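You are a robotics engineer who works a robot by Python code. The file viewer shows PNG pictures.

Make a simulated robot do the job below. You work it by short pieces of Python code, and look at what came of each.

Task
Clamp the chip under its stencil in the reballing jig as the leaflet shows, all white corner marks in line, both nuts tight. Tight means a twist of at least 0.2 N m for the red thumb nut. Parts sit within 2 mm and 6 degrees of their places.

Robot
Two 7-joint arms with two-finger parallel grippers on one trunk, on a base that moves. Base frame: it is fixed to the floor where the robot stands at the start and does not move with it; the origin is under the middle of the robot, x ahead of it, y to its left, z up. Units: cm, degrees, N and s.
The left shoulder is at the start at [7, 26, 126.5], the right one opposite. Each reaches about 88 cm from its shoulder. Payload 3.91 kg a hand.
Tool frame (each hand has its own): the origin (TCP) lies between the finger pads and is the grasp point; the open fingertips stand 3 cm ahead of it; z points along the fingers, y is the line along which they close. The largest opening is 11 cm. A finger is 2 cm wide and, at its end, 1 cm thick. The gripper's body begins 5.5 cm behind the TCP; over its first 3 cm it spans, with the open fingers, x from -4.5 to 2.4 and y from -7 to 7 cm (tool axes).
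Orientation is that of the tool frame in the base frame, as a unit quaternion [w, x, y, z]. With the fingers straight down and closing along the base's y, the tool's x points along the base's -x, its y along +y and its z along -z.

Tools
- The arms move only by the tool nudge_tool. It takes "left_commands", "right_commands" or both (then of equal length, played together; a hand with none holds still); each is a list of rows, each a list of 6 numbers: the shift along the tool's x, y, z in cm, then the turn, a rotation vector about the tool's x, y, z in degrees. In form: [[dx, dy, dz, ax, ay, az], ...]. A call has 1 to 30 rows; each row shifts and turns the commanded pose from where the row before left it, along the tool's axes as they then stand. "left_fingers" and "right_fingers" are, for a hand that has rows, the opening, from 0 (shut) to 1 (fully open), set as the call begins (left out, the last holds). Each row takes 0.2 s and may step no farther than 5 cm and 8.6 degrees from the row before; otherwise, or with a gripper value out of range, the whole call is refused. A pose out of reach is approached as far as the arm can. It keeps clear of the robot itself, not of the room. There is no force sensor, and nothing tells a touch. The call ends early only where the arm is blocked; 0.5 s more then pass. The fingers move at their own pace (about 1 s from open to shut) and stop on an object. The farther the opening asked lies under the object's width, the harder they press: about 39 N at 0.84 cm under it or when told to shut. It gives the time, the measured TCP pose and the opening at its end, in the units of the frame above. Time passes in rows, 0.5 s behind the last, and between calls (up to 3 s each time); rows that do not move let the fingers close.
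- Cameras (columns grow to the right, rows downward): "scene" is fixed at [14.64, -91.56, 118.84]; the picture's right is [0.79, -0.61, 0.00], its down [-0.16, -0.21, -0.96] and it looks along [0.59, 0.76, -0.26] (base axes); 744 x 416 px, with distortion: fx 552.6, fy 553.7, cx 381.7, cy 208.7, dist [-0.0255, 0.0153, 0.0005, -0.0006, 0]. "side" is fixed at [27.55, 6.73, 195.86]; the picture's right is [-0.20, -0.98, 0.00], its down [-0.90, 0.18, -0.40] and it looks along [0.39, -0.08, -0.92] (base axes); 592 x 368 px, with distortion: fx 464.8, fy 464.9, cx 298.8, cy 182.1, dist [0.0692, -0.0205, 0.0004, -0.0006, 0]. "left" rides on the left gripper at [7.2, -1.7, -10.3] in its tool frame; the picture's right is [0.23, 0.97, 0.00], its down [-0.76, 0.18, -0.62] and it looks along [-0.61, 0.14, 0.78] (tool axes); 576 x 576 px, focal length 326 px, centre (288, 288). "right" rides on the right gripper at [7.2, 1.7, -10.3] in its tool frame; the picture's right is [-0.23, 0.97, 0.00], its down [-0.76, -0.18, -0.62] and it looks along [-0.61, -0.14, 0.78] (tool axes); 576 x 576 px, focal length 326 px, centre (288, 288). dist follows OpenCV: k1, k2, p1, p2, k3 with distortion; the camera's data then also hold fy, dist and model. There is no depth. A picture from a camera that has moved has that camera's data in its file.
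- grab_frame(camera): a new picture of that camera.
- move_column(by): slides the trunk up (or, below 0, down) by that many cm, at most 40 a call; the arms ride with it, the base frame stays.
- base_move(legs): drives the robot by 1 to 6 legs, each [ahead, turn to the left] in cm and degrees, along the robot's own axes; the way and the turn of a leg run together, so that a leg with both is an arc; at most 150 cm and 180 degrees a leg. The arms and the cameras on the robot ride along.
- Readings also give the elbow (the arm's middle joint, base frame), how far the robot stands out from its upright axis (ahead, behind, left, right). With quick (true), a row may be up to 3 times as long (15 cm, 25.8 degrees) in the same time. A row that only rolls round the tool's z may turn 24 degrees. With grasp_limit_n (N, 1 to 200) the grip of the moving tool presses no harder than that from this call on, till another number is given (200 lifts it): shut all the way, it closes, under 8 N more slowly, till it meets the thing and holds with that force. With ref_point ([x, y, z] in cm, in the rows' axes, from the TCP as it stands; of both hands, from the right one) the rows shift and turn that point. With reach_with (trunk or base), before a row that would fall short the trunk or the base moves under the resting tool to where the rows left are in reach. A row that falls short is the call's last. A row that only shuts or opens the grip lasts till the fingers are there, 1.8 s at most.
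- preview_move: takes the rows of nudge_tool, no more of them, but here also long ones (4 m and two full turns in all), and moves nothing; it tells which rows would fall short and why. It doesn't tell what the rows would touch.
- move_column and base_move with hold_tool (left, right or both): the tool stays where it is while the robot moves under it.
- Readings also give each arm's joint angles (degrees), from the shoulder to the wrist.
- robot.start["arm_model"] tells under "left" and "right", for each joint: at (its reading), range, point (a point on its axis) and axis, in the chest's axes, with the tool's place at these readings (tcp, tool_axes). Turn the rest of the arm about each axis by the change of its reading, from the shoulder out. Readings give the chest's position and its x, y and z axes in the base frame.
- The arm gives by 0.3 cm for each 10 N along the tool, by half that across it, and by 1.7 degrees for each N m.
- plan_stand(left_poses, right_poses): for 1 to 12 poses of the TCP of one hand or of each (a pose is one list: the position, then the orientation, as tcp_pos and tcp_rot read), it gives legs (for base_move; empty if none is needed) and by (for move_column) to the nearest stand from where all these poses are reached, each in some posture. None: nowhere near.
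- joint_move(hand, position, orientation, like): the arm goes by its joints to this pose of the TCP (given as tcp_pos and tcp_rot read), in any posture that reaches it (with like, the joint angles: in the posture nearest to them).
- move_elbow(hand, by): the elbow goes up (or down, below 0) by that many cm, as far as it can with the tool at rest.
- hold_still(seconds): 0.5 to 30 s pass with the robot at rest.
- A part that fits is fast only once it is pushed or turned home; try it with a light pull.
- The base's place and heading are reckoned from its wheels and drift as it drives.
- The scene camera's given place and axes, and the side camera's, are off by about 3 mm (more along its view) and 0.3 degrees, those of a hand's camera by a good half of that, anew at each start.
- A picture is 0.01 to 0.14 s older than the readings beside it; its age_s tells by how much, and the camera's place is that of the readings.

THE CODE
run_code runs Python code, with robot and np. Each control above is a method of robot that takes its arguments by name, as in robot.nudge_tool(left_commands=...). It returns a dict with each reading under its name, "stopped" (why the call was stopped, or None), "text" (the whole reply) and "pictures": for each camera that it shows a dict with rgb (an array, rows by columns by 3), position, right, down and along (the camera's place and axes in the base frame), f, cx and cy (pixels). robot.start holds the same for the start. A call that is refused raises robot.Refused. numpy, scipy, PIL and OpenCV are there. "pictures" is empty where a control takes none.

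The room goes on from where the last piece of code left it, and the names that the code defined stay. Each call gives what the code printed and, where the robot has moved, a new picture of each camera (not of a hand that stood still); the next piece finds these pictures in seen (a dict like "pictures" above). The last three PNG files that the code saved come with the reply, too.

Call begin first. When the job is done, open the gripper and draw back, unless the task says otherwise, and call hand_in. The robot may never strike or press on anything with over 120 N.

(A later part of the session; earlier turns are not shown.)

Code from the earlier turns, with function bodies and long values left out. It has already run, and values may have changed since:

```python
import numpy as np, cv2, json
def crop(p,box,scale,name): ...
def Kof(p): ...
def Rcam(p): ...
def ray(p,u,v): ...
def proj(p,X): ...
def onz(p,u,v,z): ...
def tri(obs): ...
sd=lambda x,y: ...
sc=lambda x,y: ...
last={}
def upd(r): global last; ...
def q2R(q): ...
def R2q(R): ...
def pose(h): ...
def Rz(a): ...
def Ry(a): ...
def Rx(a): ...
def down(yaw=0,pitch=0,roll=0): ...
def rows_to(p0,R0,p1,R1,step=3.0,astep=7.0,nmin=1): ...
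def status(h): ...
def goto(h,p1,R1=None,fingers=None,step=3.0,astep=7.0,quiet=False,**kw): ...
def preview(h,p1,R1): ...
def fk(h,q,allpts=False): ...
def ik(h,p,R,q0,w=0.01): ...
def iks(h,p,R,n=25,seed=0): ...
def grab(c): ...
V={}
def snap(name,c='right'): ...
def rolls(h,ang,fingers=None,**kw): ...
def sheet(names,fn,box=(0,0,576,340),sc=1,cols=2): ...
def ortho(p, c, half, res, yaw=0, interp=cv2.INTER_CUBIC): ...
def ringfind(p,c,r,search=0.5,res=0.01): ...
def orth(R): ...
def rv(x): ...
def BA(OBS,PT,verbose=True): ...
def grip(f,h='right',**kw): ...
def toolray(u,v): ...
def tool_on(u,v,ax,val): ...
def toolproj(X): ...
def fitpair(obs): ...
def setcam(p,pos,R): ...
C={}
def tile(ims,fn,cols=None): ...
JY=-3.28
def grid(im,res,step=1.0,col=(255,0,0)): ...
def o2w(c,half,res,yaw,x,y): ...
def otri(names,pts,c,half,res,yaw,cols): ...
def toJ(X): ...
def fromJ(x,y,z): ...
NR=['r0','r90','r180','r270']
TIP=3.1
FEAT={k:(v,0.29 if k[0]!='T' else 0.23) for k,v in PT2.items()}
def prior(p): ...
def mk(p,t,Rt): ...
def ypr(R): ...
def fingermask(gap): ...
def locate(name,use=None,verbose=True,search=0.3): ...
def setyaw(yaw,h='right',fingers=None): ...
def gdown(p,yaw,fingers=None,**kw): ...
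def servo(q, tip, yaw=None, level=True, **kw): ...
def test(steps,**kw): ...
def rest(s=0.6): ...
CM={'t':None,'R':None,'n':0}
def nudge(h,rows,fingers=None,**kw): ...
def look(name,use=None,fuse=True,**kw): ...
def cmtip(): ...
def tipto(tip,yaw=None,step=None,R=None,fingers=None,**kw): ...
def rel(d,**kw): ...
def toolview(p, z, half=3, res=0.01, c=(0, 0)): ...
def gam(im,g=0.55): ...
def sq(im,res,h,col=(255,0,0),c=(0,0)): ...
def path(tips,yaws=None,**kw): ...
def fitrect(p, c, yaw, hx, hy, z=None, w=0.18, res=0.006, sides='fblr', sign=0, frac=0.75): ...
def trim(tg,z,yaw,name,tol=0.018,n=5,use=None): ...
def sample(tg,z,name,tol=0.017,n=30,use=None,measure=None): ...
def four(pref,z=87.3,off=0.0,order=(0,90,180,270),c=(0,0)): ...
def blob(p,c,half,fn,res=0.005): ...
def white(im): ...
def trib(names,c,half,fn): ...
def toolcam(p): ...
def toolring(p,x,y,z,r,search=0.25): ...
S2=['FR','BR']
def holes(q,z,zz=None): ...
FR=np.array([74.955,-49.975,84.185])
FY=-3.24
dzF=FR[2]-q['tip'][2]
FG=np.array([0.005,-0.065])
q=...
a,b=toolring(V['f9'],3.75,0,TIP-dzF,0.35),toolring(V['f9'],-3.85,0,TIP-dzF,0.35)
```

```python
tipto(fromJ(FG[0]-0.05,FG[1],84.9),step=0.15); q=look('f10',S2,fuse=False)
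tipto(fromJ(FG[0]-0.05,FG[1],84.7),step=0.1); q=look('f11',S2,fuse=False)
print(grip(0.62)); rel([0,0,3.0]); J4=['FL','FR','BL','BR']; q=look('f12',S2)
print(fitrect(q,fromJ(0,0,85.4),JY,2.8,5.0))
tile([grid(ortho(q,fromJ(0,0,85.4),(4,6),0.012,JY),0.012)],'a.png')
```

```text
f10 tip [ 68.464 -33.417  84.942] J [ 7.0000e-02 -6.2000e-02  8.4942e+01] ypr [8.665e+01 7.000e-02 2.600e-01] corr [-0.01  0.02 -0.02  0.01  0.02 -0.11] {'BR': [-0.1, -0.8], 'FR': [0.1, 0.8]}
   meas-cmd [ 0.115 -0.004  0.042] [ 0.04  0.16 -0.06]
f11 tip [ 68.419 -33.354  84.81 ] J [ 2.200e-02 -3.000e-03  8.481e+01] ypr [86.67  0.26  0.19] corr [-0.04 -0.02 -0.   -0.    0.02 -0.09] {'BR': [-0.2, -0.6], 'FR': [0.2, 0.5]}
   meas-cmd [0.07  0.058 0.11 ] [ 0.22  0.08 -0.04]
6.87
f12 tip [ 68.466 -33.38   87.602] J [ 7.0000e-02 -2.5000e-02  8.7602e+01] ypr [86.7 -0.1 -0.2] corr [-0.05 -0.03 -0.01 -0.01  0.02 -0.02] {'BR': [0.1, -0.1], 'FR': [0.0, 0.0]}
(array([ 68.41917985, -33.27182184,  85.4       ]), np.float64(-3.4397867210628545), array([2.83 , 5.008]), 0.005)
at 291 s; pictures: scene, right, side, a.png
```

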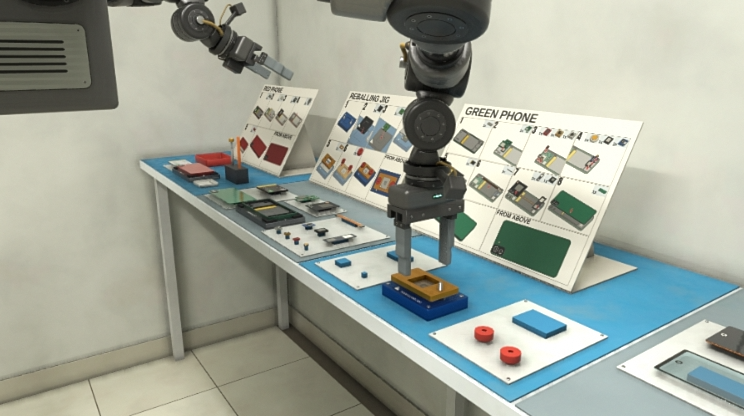

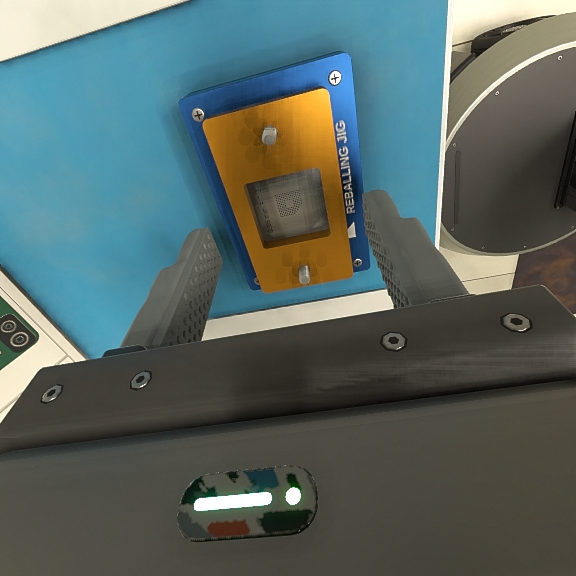

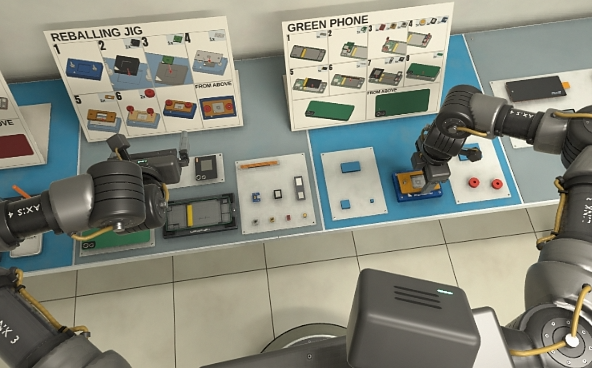

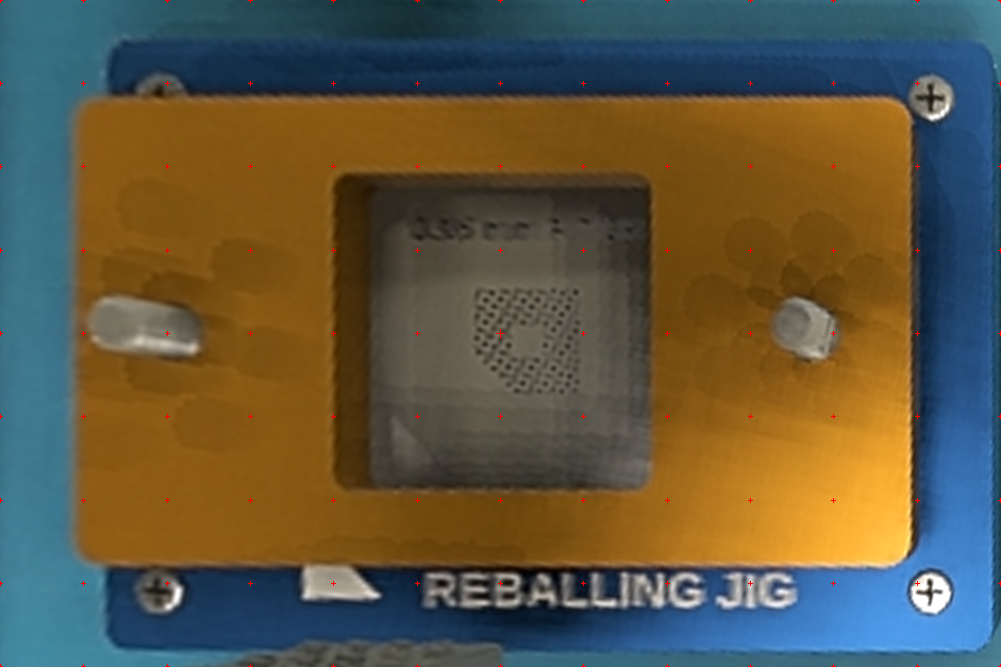

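```python
def fitnut(p,c,R=1.3,skip=None,res=0.006,dbg=None):
    # 12-gon fit on the top face; returns centre (from hole), phase of a vertex (deg, mod 30)
    h,_=ringfind(p,c,0.33,0.45)
    im=ortho(p,h,1.7,res,0).astype(np.float32); n=(im.shape[0]-1)/2
    f=cv2.GaussianBlur(im[...,0]-0.5*(im[...,1]+im[...,2]),(0,0),1.5); g0=cv2.GaussianBlur(im.sum(2),(0,0),1.5)
    cam=p['position']-h; ca=np.degrees(np.arctan2(cam[1],cam[0])); E=[]
    for a in np.arange(0,360,2.5):
        if abs((a-ca+180)%360-180)<95: continue
        if skip is not None and skip(a): continue
        r=np.arange(1.1,1.5,res); x,y=r*np.cos(np.radians(a)),r*np.sin(np.radians(a))
        pr=cv2.remap(f,(n-y/res).astype(np.float32)[None],(n-x/res).astype(np.float32)[None],cv2.INTER_LINEAR)[0]
        g=-np.gradient(pr); E.append((a,r[np.argmax(g)]))
    E=np.array(E); A=np.radians(E[:,0]); M=np.c_[np.ones(len(A)),np.cos(A),np.sin(A),np.cos(12*A),np.sin(12*A)]
    w=np.ones(len(A))
    for i in range(4):
        x=np.linalg.lstsq(M*w[:,None],E[:,1]*w,rcond=None)[0]; w=1/np.sqrt(1+((M@x-E[:,1])/0.015)**2)
    return h,np.degrees(np.arctan2(x[4],x[3]))/12%30,x.round(3)
N1=np.array([65.86,-47.91,83.93]); N2=np.array([64.29,-53.59,83.93])
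for n in NR: print(n,fitnut(C[n],N1),fitnut(C[n],N2))
setyaw(262,fingers=0.36); tipto([N1[0],N1[1],87.6],262); tipto([N1[0],N1[1],85.0],262); q=look('n0')
print(fitnut(q,N1))
tile([grid(ortho(q,N1,2.5,0.007,0),0.007)],'a.png')
crop(grab('scene'),(455,305,545,375),10,'b.png')
```

```text
r0 (array([ 65.88, -47.94,  83.93]), np.float64(18.681782988254675), array([ 1.277, -0.014,  0.004, -0.012, -0.012])) (array([ 64.32, -53.63,  83.93]), np.float64(27.38797331405802), array([ 1.266, -0.007, -0.007,  0.015, -0.009]))
r90 (array([ 65.87, -47.91,  83.93]), np.float64(18.946443397420985), array([ 1.268e+00,  1.000e-03, -1.300e-02, -8.000e-03, -9.000e-03])) (array([ 64.31, -53.61,  83.93]), np.float64(28.67454676311966), array([ 1.275,  0.006,  0.006,  0.016, -0.004]))
r180 (array([ 65.84, -47.88,  83.93]), np.float64(18.549221122040194), array([ 1.279,  0.014, -0.003, -0.009, -0.008])) (array([ 64.27, -53.55,  83.93]), np.float64(28.324418868588825), array([ 1.278,  0.009,  0.002,  0.016, -0.006]))
r270 (array([ 65.83, -47.89,  83.93]), np.float64(20.819241759707204), array([ 1.251, -0.011, -0.013, -0.005, -0.014])) (array([ 64.26, -53.55,  83.93]), np.float64(28.273395724361762), array([ 1.274,  0.011,  0.003,  0.016, -0.006]))
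n0 tip [ 65.822 -48.     85.054] J [ -1.733 -14.773  85.054] ypr [-9.81e+01 -3.00e-02  1.00e-01] corr [-0.03  0.    0.05 -0.   -0.01  0.02] {'TR1': [-0.4, 0.1], 'TR3': [0.2, 0.1]}
(array([ 65.89, -47.93,  83.93]), np.float64(19.496941234785652), array([ 1.267,  0.005,  0.022, -0.009, -0.013]))
at 297 s; pictures: scene, right, side, a.png, b.png
```

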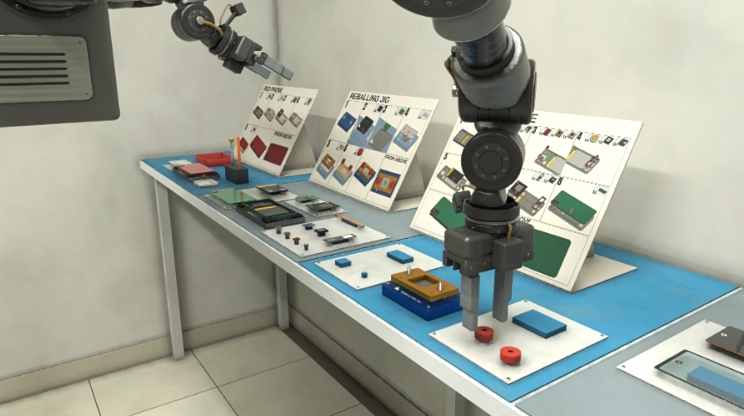

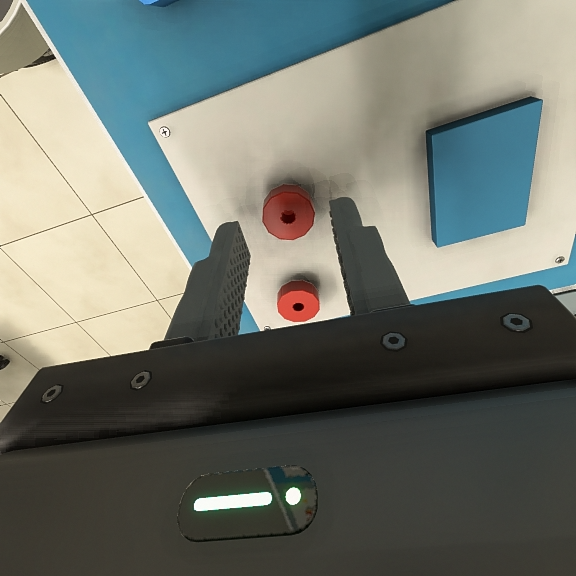

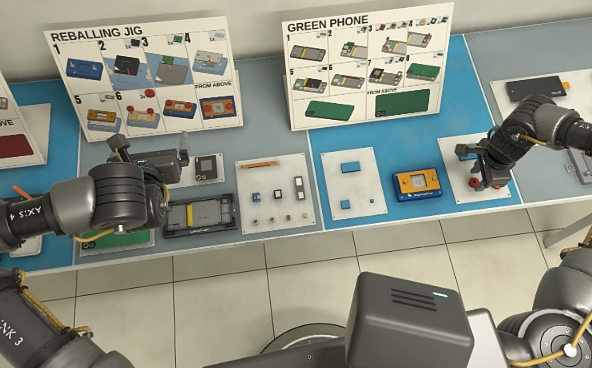

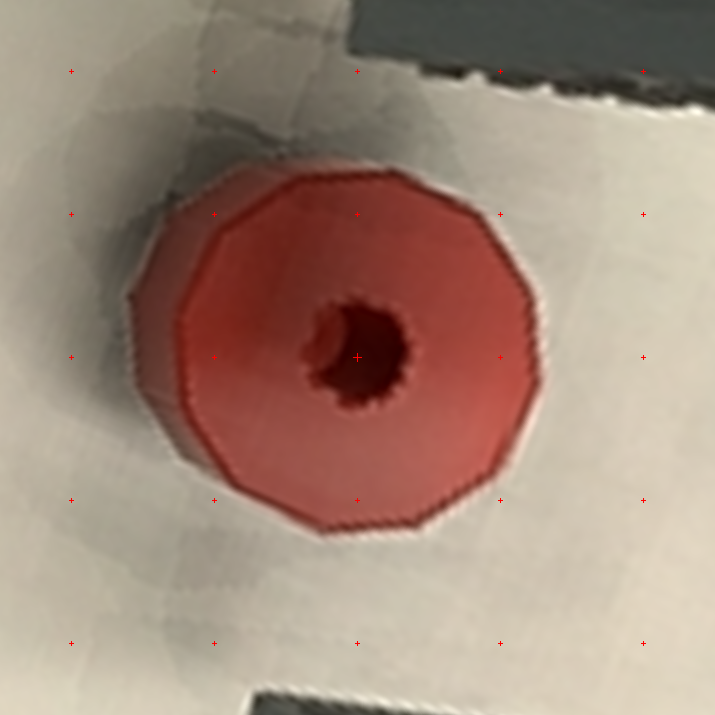

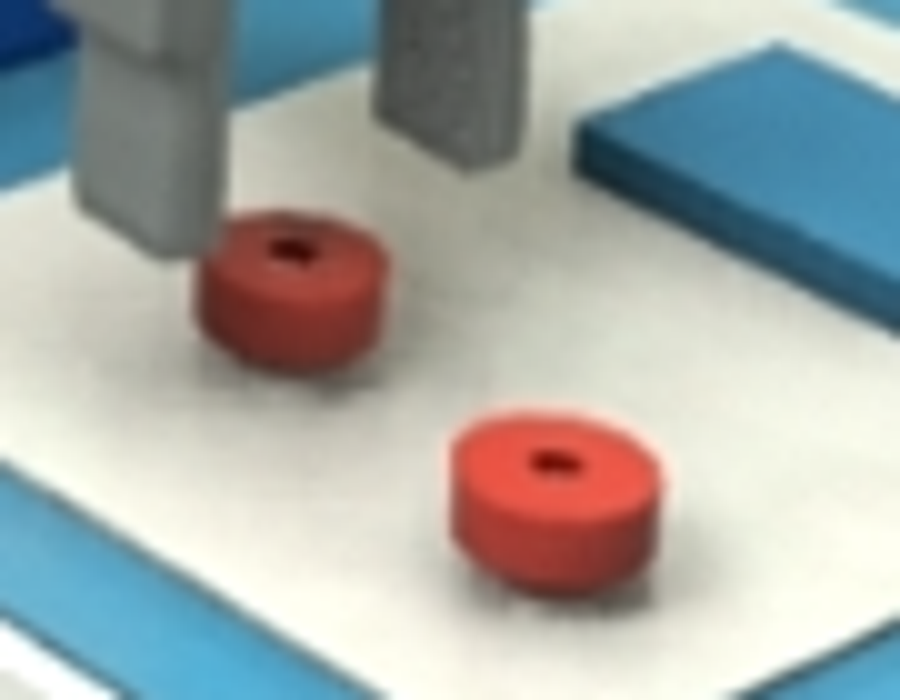

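```python
N1=np.array([65.875,-47.92,83.93])
tipto([N1[0],N1[1],84.2],274.2); q=look('n1'); h,ph,x=fitnut(q,N1); print(h,ph); status('right')
assert np.linalg.norm(h-N1)<0.15
tipto([h[0],h[1],83.1],274.2); q=look('n2'); print(fitnut(q,N1))
print(grip(0.29)); print(grip(0,grasp_limit_n=15)); q=look('n3',fuse=False); print(last['right_finger_gap'])
dzN=83.93-q['tip'][2]; print(dzN)
rel([0,0,0.5],step=0.25); rel([0,0,2.0]); q=look('n4')
for n in('n3','n4'): print(toolring(V[n],0,0,TIP-dzN,0.33))
tile([grid(gam(toolview(V[n],TIP-dzN,2,0.007),0.8),0.007) for n in('n3','n4')],'a.png')
crop(grab('scene'),(455,290,545,360),10,'b.png')
```

```text
n1 tip [ 65.877 -47.836  84.221] J [ -1.688 -14.606  84.221] ypr [-8.56e+01  4.00e-02 -1.50e-01] corr [-0.07 -0.01  0.02  0.    0.02  0.02] {'TR1': [-0.4, 0.2]}
[ 65.885 -47.92   83.93 ] 20.08734390583657
right t 299.0 pos [ 65.99 -47.78  87.23] yaw,pitch,roll [-8.554e+01 -1.000e-02 -1.600e-01] gap 4.0 J [88.0, 56.1, -123.1, 89.6, -55.3, -0.9, -151.0] stopped None
n2 tip [ 65.901 -47.934  83.113] J [ -1.658 -14.702  83.113] ypr [-85.58   0.    -0.09] corr [ 0.03 -0.02 -0.01 -0.01 -0.01 -0.  ] {'TR1': [0.2, 0.0]}
(array([ 65.885, -47.94 ,  83.93 ]), np.float64(19.534437327022005), array([ 1.26 , -0.004,  0.006, -0.009, -0.013]))
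3.16
2.52
n3 tip [ 65.873 -48.008  83.03 ] J [ -1.682 -14.778  83.03 ] ypr [-8.581e+01  2.000e-02 -1.500e-01] corr [-0.09 -0.05  0.04  0.    0.02  0.03] {'TR1': [-0.4, 0.4]}
   meas-cmd [-0.02  -0.081 -0.077] [-0.02  0.1  -0.12]
2.52
0.9004464299100903
n4 tip [ 65.834 -47.999  85.572] J [ -1.722 -14.771  85.572] ypr [-8.585e+01 -5.000e-02 -1.500e-01] corr [-0.07 -0.01  0.02  0.    0.02  0.02] {'TR1': [-0.4, 0.2]}
[ 0.04       -0.02        2.19955357]
[ 0.03       -0.04        2.19955357]
at 305 s; pictures: scene, right, side, a.png, b.png
```

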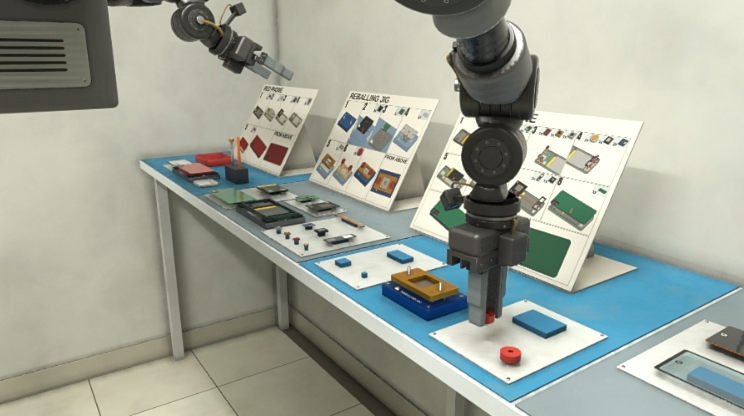

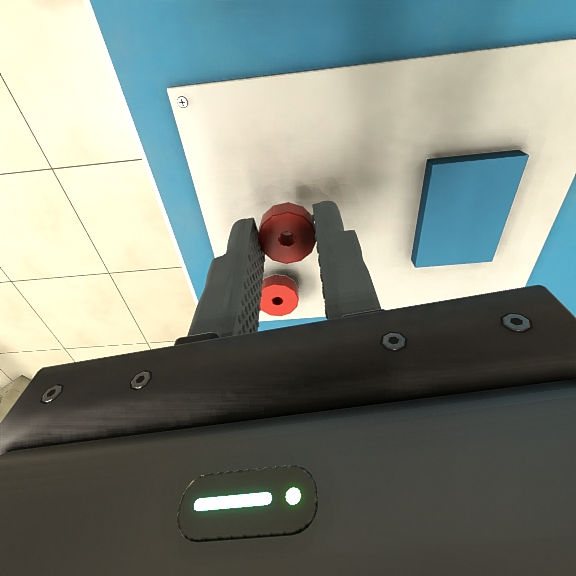

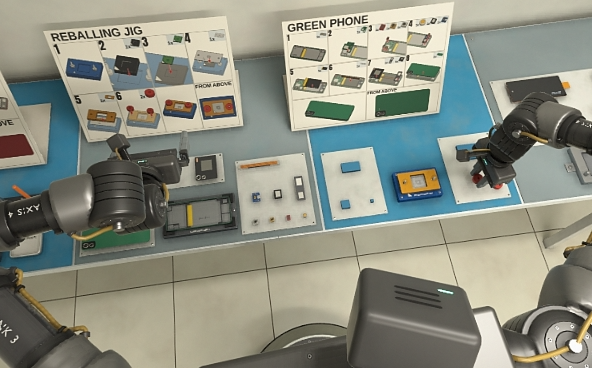

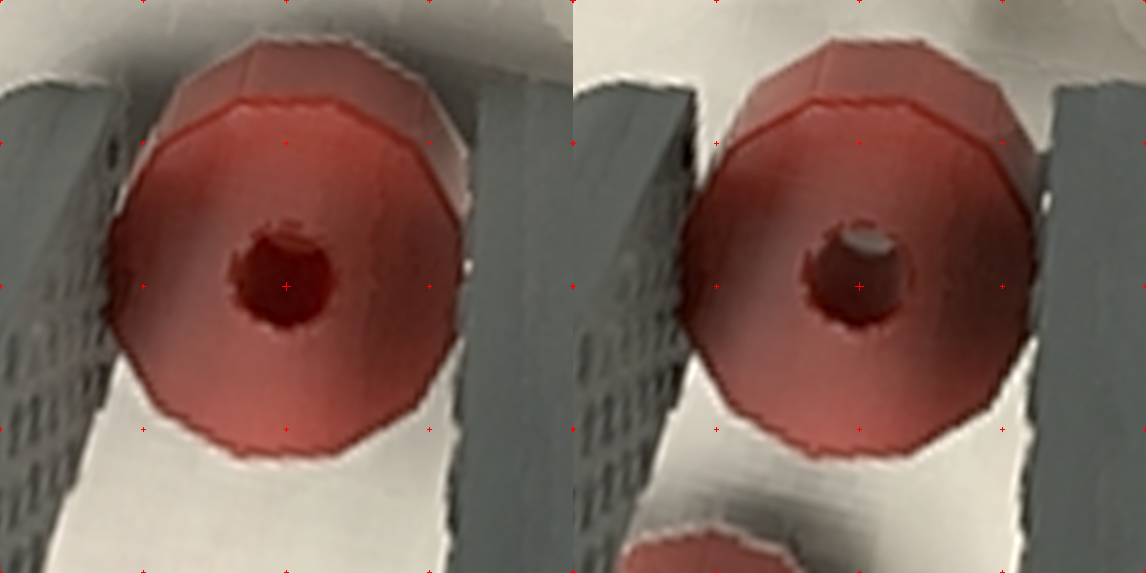

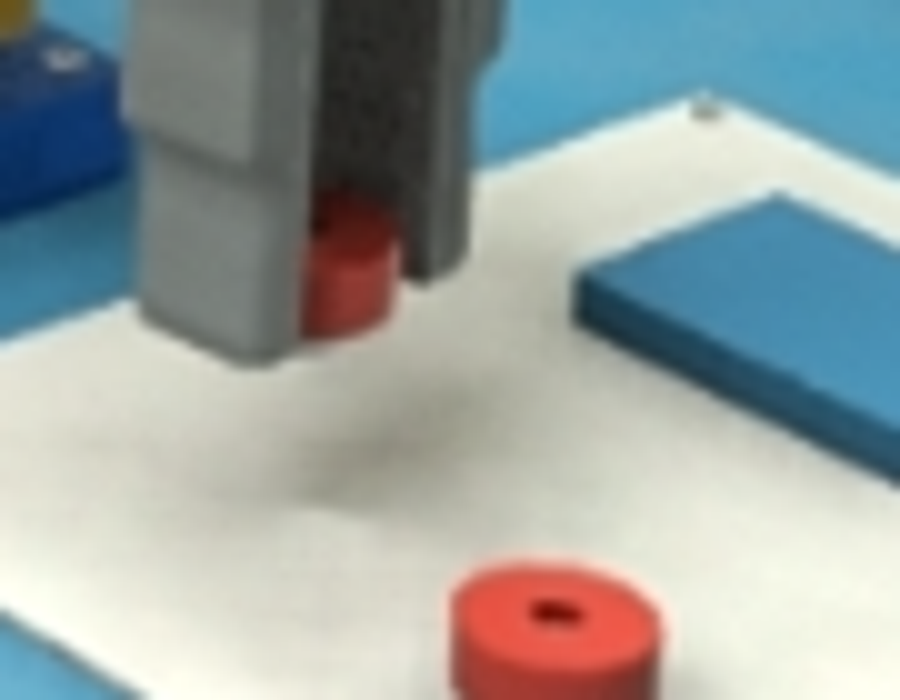

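```python
NO=np.array([0.05,-0.01,0])
def nutoff(yaw): return toJ(fromJ(0,0,0)+down(yaw)@NO)[:2]
SLp=np.array([0,3.8]); SRp=np.array([0,-3.8])
rel([0,0,2.6]); tipto(fromJ(*SLp,88.2),274.2); tipto(fromJ(*(SLp-nutoff(297)),88.0),297); q=look('u0',['FL','BL','TL1']); status('right')
tile([grid(ortho(q,fromJ(0,0,84.1),(6,8),0.02,JY),0.02)],'a.png')
```

```text
u0 tip [ 68.757 -29.601  88.088] J [ 0.144  3.764 88.088] ypr [-63.32  -0.29   0.19] corr [-0.04 -0.09 -0.05 -0.04  0.02  0.04] {'BL': [-0.3, -1.1], 'FL': [-0.5, 1.2], 'TL1': [1.3, 0.0]}
right t 309.6 pos [ 68.72 -29.52  91.24] yaw,pitch,roll [-63.34  -0.28   0.23] gap 2.52 J [90.5, 37.1, -118.8, 99.0, -61.4, -3.7, -145.9] stopped None
at 310 s; pictures: scene, right, side, a.png
```

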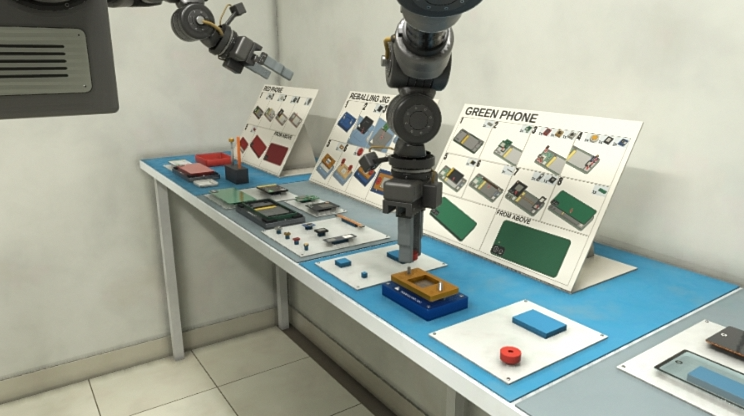

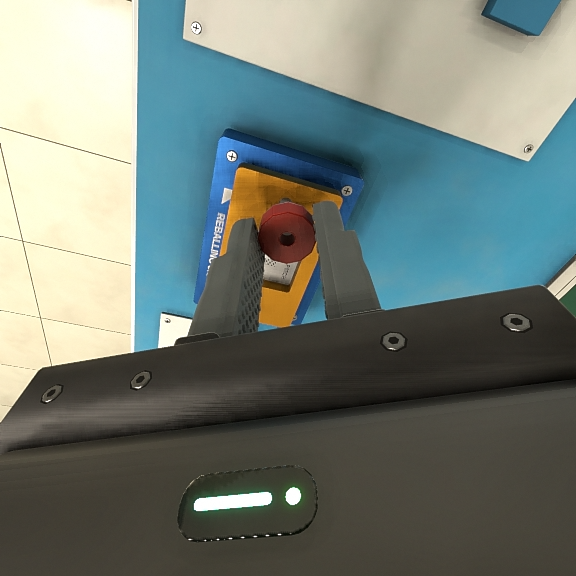

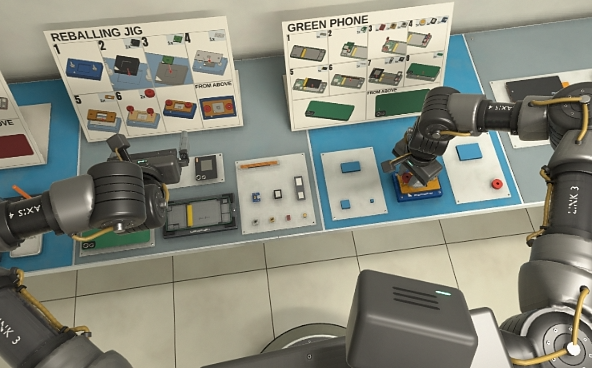

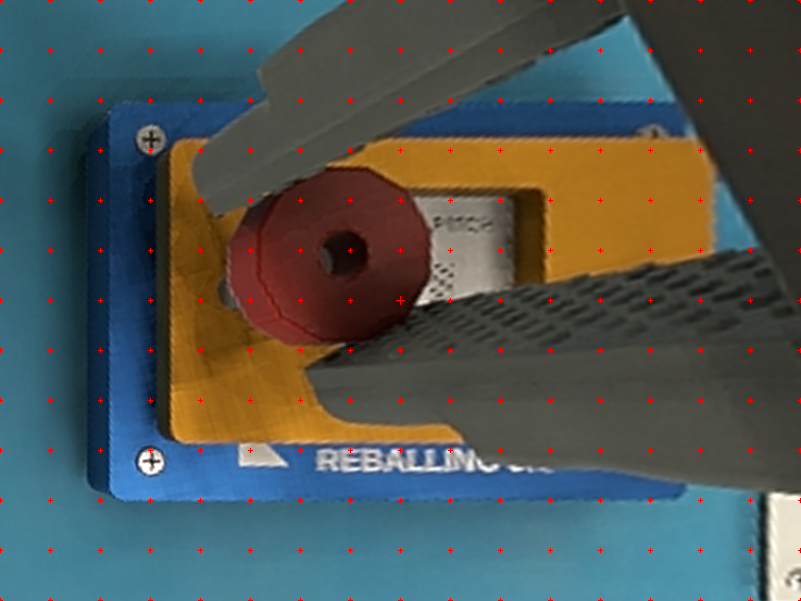

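```python
def visible(p):
    t0,R0=prior(p); q=mk(p,t0,R0); m=np.zeros((576,576),np.uint8)
    def hull(P):
        P=np.array(P); 
        if ((P-q['position'])@q['along']).min()>1: cv2.fillConvexPoly(m,cv2.convexHull(proj(q,P).round().astype(np.int32)),1)
    hull([fromJ(x,y,z) for x in(-2.8,2.8) for y in(-5,5) for z in(84.5,85.46)])
    for y,top in NUTTOP.items(): hull([fromJ(1.35*np.cos(a),y+1.35*np.sin(a),z) for a in np.linspace(0,6.28,16) for z in(85.5,top)])
    out=[]
    for k,(X,r) in FEAT.items():
        if (X-q['position'])@q['along']<3: continue
        uv=proj(q,X+np.array([[0,0,0],[r,0,0],[-r,0,0],[0,r,0],[0,-r,0]])*1.05)
        if uv.min()<2 or uv.max()>573 or m[uv[:,1].astype(int),uv[:,0].astype(int)].any(): continue
        out.append(k)
    return out
NUTTOP={3.8:88.0}
_locate=locate
def locate(name,use=None,**kw): return _locate(name,use if use is not None else visible(V[name]),**kw)
tg=SLp-nutoff(297); print(tg)
tipto(fromJ(*tg,87.5),297); q=look('u1')
q=trim(tg,87.3,297,'u2',tol=0.035,n=4)
for z in(87.05,86.85,86.65):
    tipto(fromJ(*tg,z),step=0.1); q=look('u3',fuse=False)
    if q['tip'][2]>z+0.12: print('stopped'); break
tile([grid(gam(toolview(V[n],TIP-dzN,2,0.007),0.8),0.007) for n in('u2','u3')],'a.png')
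crop(grab('scene'),(375,240,475,320),9,'b.png')
```

```text
[0.03384703 3.76186368]
u1 tip [ 68.637 -29.611  87.501] J [2.5000e-02 3.7480e+00 8.7501e+01] ypr [-62.86   0.35  -0.11] corr [-0.03 -0.02  0.03  0.01 -0.02  0.06] {'BL': [-0.2, -1.1], 'FL': [-0.8, 1.1], 'TL1': [1.0, -0.0], 'TL2': [0.7, 0.1]}
u2 tip [ 68.614 -29.596  87.27 ] J [1.000e-03 3.761e+00 8.727e+01] ypr [-62.87  -0.19   0.3 ] corr [ 0.04  0.01  0.05  0.01 -0.05  0.05] {'BL': [0.3, -0.4], 'FL': [-1.0, 0.5], 'TL1': [1.1, 0.1], 'TL2': [0.6, -0.1]}
u3 tip [ 68.602 -29.577  87.05 ] J [-1.200e-02  3.779e+00  8.705e+01] ypr [-62.85  -0.2    0.23] corr [-0.03 -0.07  0.   -0.    0.    0.05] {'BL': [-0.7, -1.0], 'FL': [-0.1, 1.5], 'TL1': [0.7, -0.4], 'TL2': [0.5, -0.0]}
   meas-cmd [-0.045  0.02  -0.   ] [ 0.16 -0.05  0.1 ]
u3 tip [ 68.603 -29.578  86.865] J [-1.1000e-02  3.7780e+00  8.6865e+01] ypr [-62.88  -0.26   0.21] corr [-0.03 -0.05 -0.03 -0.03  0.04  0.02] {'BL': [0.2, -0.6], 'FL': [-0.7, 0.9], 'TL1': [1.1, -0.2], 'TL2': [-0.4, -0.2]}
   meas-cmd [-0.044  0.018  0.015] [0.21 0.01 0.07]
u3 tip [ 68.603 -29.566  86.648] J [-1.2000e-02  3.7900e+00  8.6648e+01] ypr [-62.88  -0.19   0.14] corr [-0.05 -0.06 -0.05 -0.03  0.07  0.04] {'BL': [0.2, -0.6], 'FL': [-0.7, 0.9], 'TL1': [1.1, -0.1], 'TL2': [-0.5, -0.5]}
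   meas-cmd [-0.044  0.03  -0.002] [0.11 0.04 0.07]
at 316 s; pictures: scene, right, side, a.png, b.png
```

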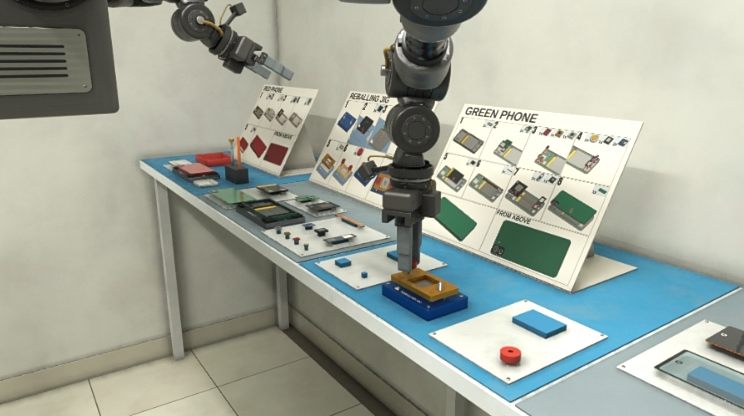

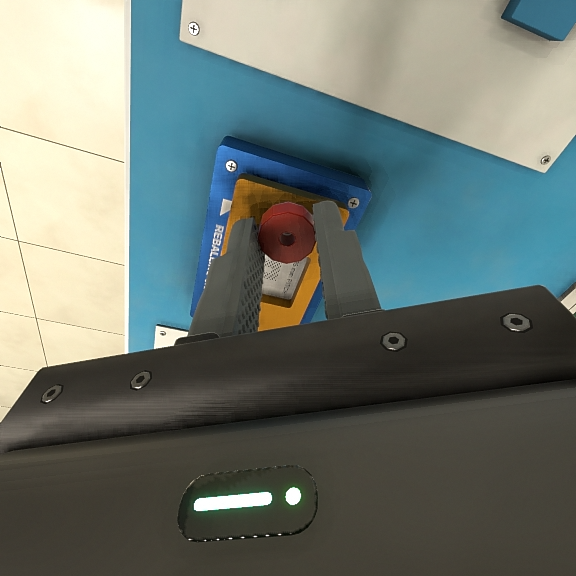

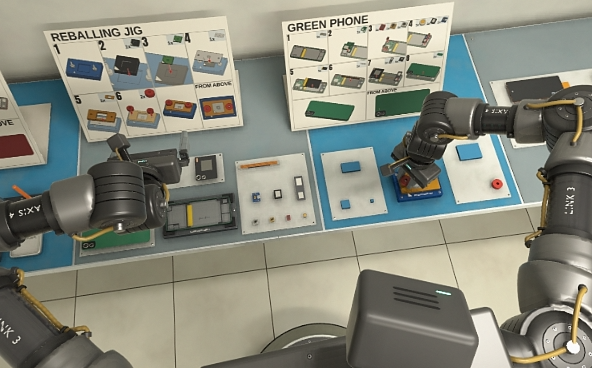

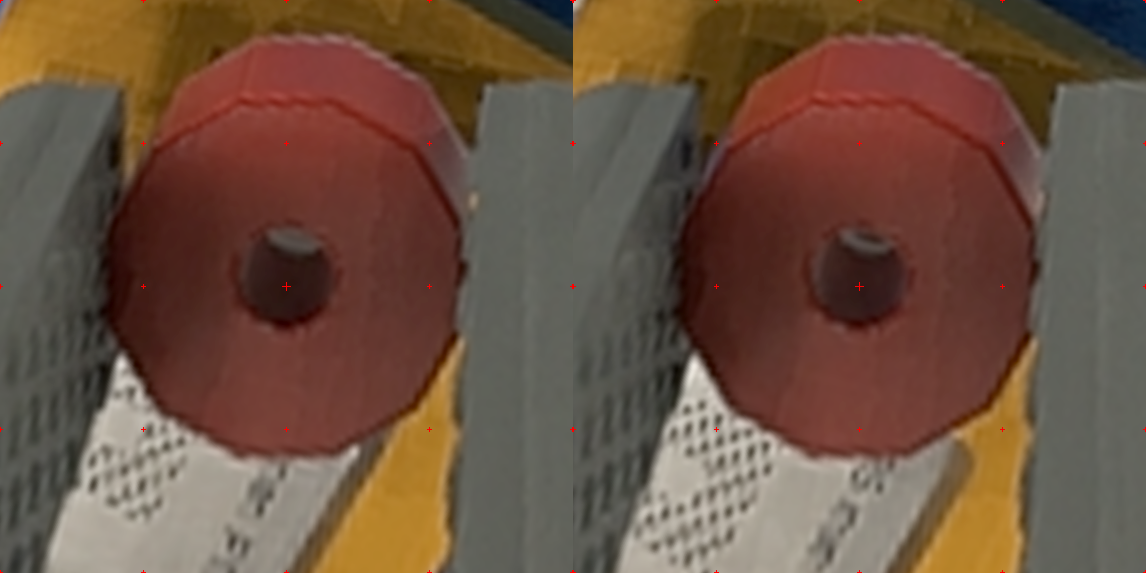

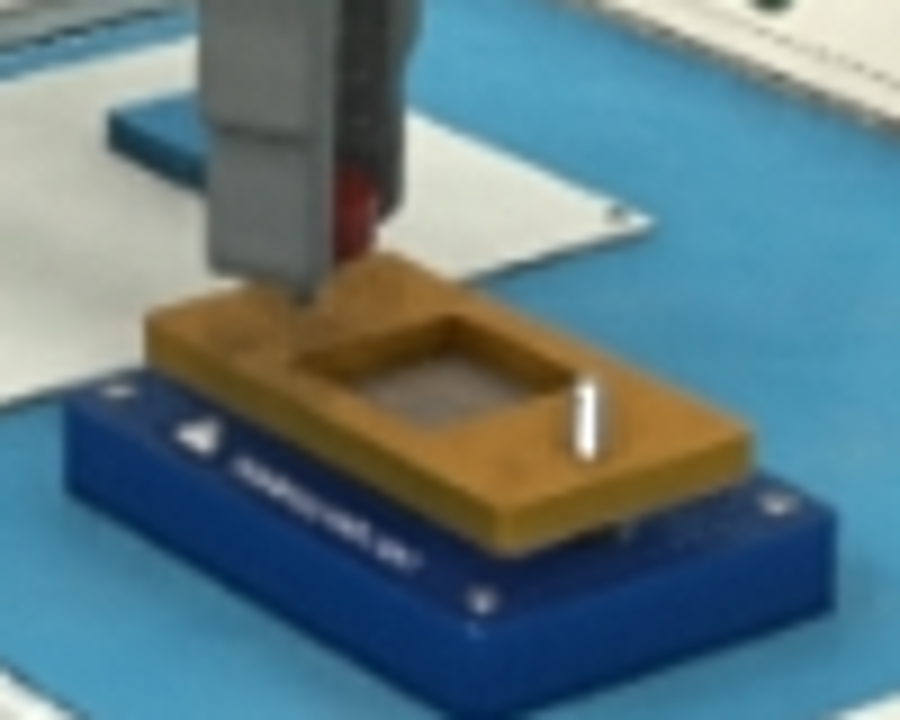

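```python
for z in(86.5,86.35,86.2,86.05,85.9):
    tipto(fromJ(*tg,z),step=0.08); q=look('u4',fuse=False)
    if q['tip'][2]>z+0.12: print('stopped'); break
tile([grid(gam(toolview(V[n],TIP-dzN,2,0.007),0.8),0.007) for n in('u3','u4')],'a.png')
crop(grab('scene'),(375,240,475,320),9,'b.png')
```

```text
u4 tip [ 68.628 -29.581  86.54 ] J [1.400e-02 3.776e+00 8.654e+01] ypr [-62.83  -0.21   0.19] corr [-0.05  0.02 -0.06  0.01  0.02  0.05] {'BL': [-0.4, -1.2], 'FL': [-0.4, 1.1], 'TL1': [1.1, -0.2], 'TL2': [0.2, -0.1]}
   meas-cmd [-0.019  0.016  0.04 ] [ 0.15 -0.    0.11]
u4 tip [ 68.629 -29.62   86.379] J [1.7000e-02 3.7380e+00 8.6379e+01] ypr [-62.88  -0.11   0.16] corr [-0.08 -0.05 -0.   -0.02  0.06  0.05] {'BL': [-0.0, -0.7], 'FL': [-0.8, 1.4], 'TL1': [1.1, -0.5], 'TL2': [-0.2, -0.4]}
   meas-cmd [-0.018 -0.023  0.029] [ 0.05 -0.02  0.07]
u4 tip [ 68.631 -29.62   86.378] J [1.9000e-02 3.7380e+00 8.6378e+01] ypr [-62.9   -0.1    0.17] corr [-0.08 -0.06 -0.   -0.02  0.06  0.03] {'BL': [-0.1, -0.5], 'FL': [-0.7, 1.2], 'TL1': [1.1, -0.6], 'TL2': [-0.2, -0.4]}
   meas-cmd [-0.016 -0.023  0.178] [ 0.05 -0.03  0.05]
stopped
at 320 s; pictures: scene, side, a.png, b.png
```

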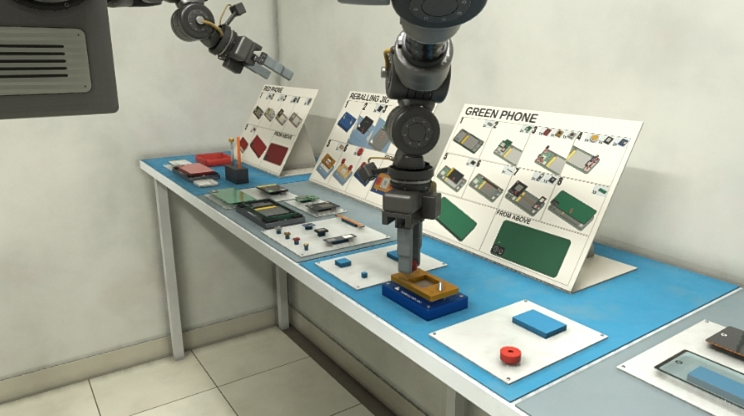

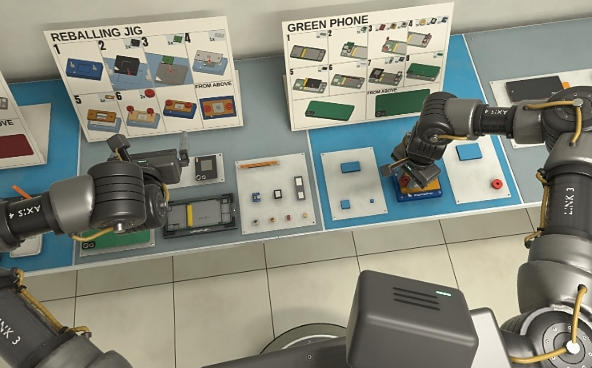

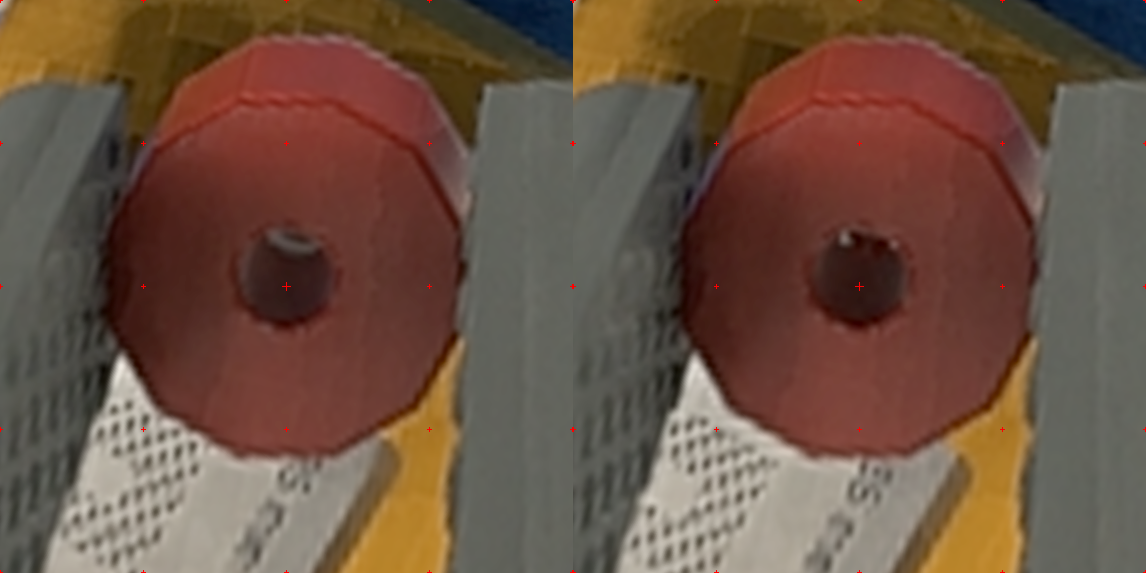

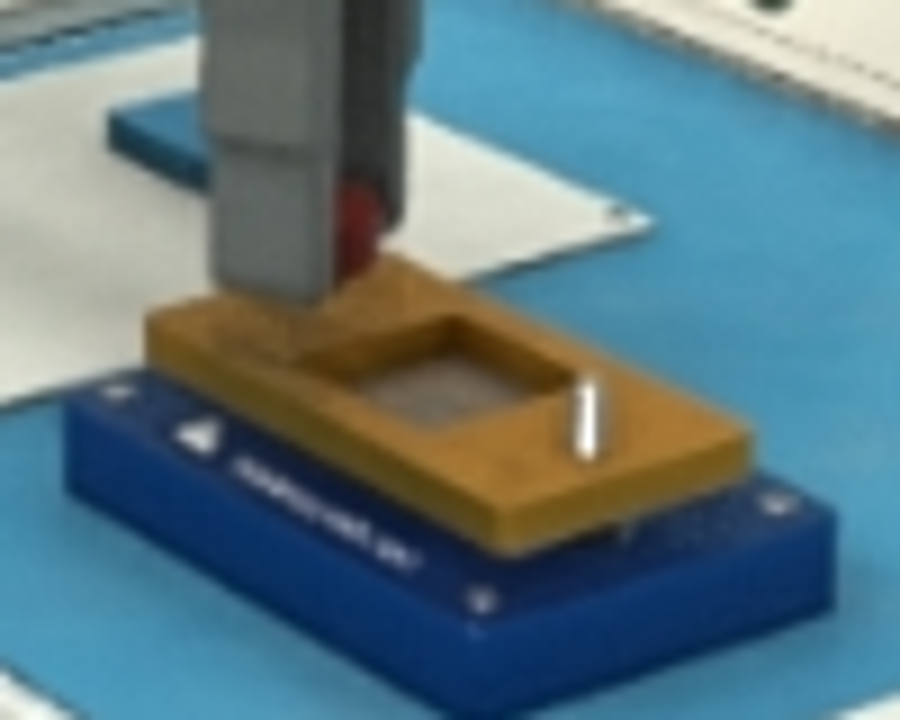

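```python
def turn(ang,dz=0,off=NO,step=8.3,**kw):
    # clockwise from above for ang>0, about the nut's axis (off in the tool frame)
    n=int(np.ceil(abs(ang)/step)); a=ang/n; d=off-rv([0,0,a])@off
    return nudge('right',[[float(d[0]),float(d[1]),float(dz/n),0,0,float(a)]]*n,**kw)
def st(name,**kw):
    rest(0.6); snap(name); q=locate(name,verbose=False); y=ypr(q['R']); c=ypr(CM['R'])
    print(name,'tipJ',toJ(q['tip']).round(3),'cmd',toJ(cmtip()).round(3),'ypr',y.round(2),'cmdyaw',c[0].round(2),'lag',((y[0]-c[0]+180)%360-180).round(2),'J7',q['J'][6],'gap',q['gap'],'n',len(visible(V[name])),last['stopped']); return q
NUTTOP[3.8]=87.3
rel([0,0,0.04])
for i in range(3):
    turn(100,0.02); q=st('w%d'%i)
tile([grid(gam(toolview(V[n],TIP-dzN,2,0.01),0.8),0.01) for n in('w0','w1','w2')],'a.png')
```

```text
w0 tipJ [-6.2000e-02  3.7760e+00  8.6399e+01] cmd [-4.300e-02  3.773e+00  8.622e+01] ypr [-1.6278e+02 -2.6000e-01  1.1000e-01] cmdyaw -162.95 lag 0.17 J7 -50.5 gap 2.52 n 4 None
w1 tipJ [-1.0000e-03  3.8920e+00  8.6259e+01] cmd [-1.900e-02  3.847e+00  8.620e+01] ypr [ 9.694e+01 -8.000e-02 -3.700e-01] cmdyaw 97.05 lag -0.11 J7 49.4 gap 2.52 n 3 None
w2 tipJ [7.9000e-02 3.8020e+00 8.6241e+01] cmd [5.000e-02 3.810e+00 8.618e+01] ypr [-2.92  0.03 -0.12] cmdyaw -2.95 lag 0.03 J7 148.1 gap 2.52 n 6 None
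at 330 s; pictures: scene, right, side, a.png
```

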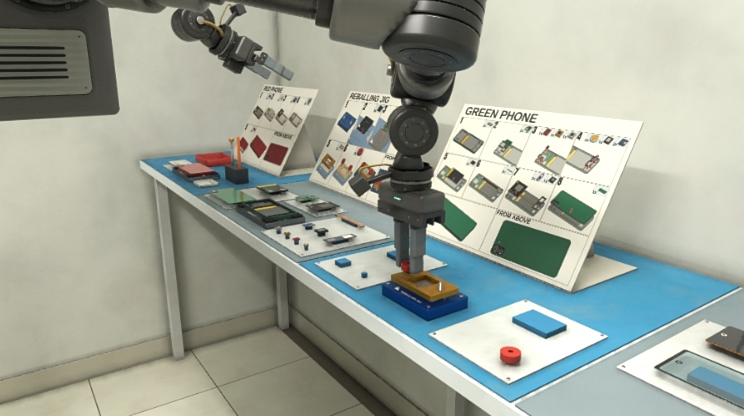

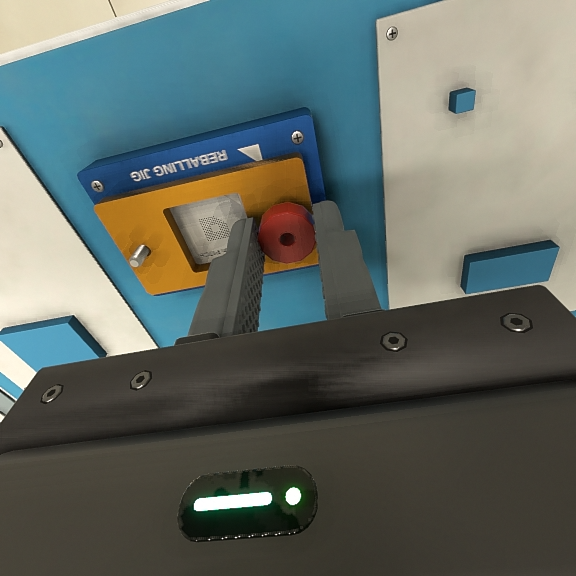

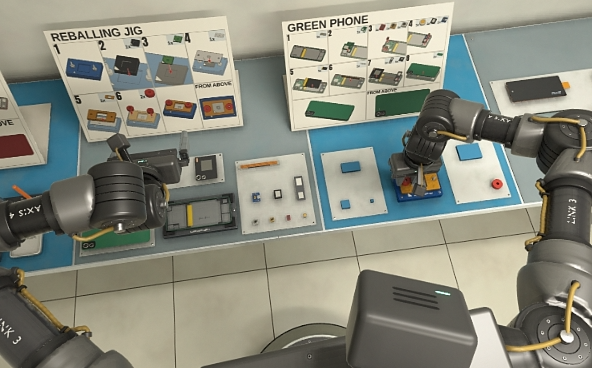

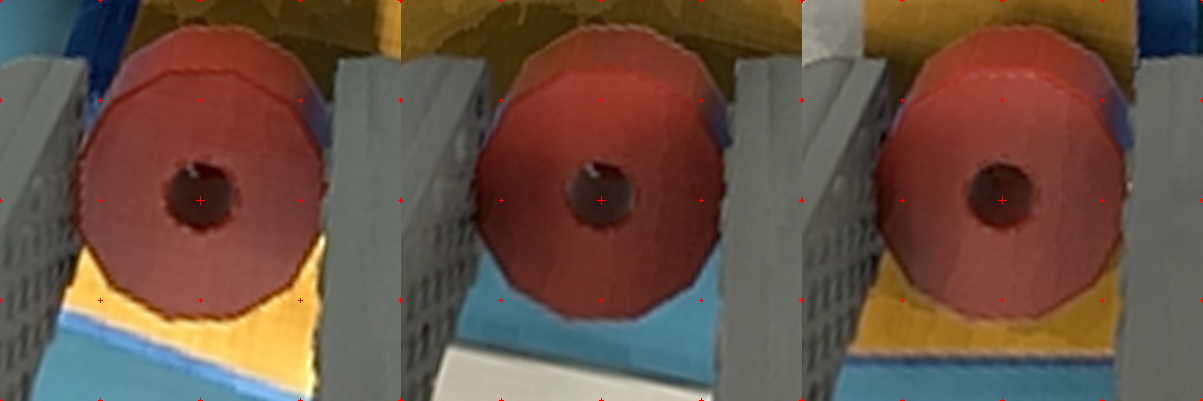

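```python
rel([0,0,0.25],step=0.1); q=st('w3')
rel([0,0,-0.2],step=0.1); q=st('w4')
tile([grid(gam(toolview(V[n],TIP-dzN,2,0.01),0.8),0.01) for n in('w2','w3','w4')],'a.png')
crop(grab('scene'),(375,240,475,320),9,'b.png')
```

```text
w3 tipJ [7.9000e-02 3.7970e+00 8.6234e+01] cmd [5.000e-02 3.810e+00 8.643e+01] ypr [-2.8   0.02  0.05] cmdyaw -2.95 lag 0.15 J7 148.0 gap 2.52 n 6 None
w4 tipJ [7.8000e-02 3.8000e+00 8.6231e+01] cmd [5.000e-02 3.810e+00 8.623e+01] ypr [-2.77  0.02 -0.01] cmdyaw -2.95 lag 0.17 J7 147.9 gap 2.52 n 6 None
at 333 s; pictures: scene, side, a.png, b.png
```

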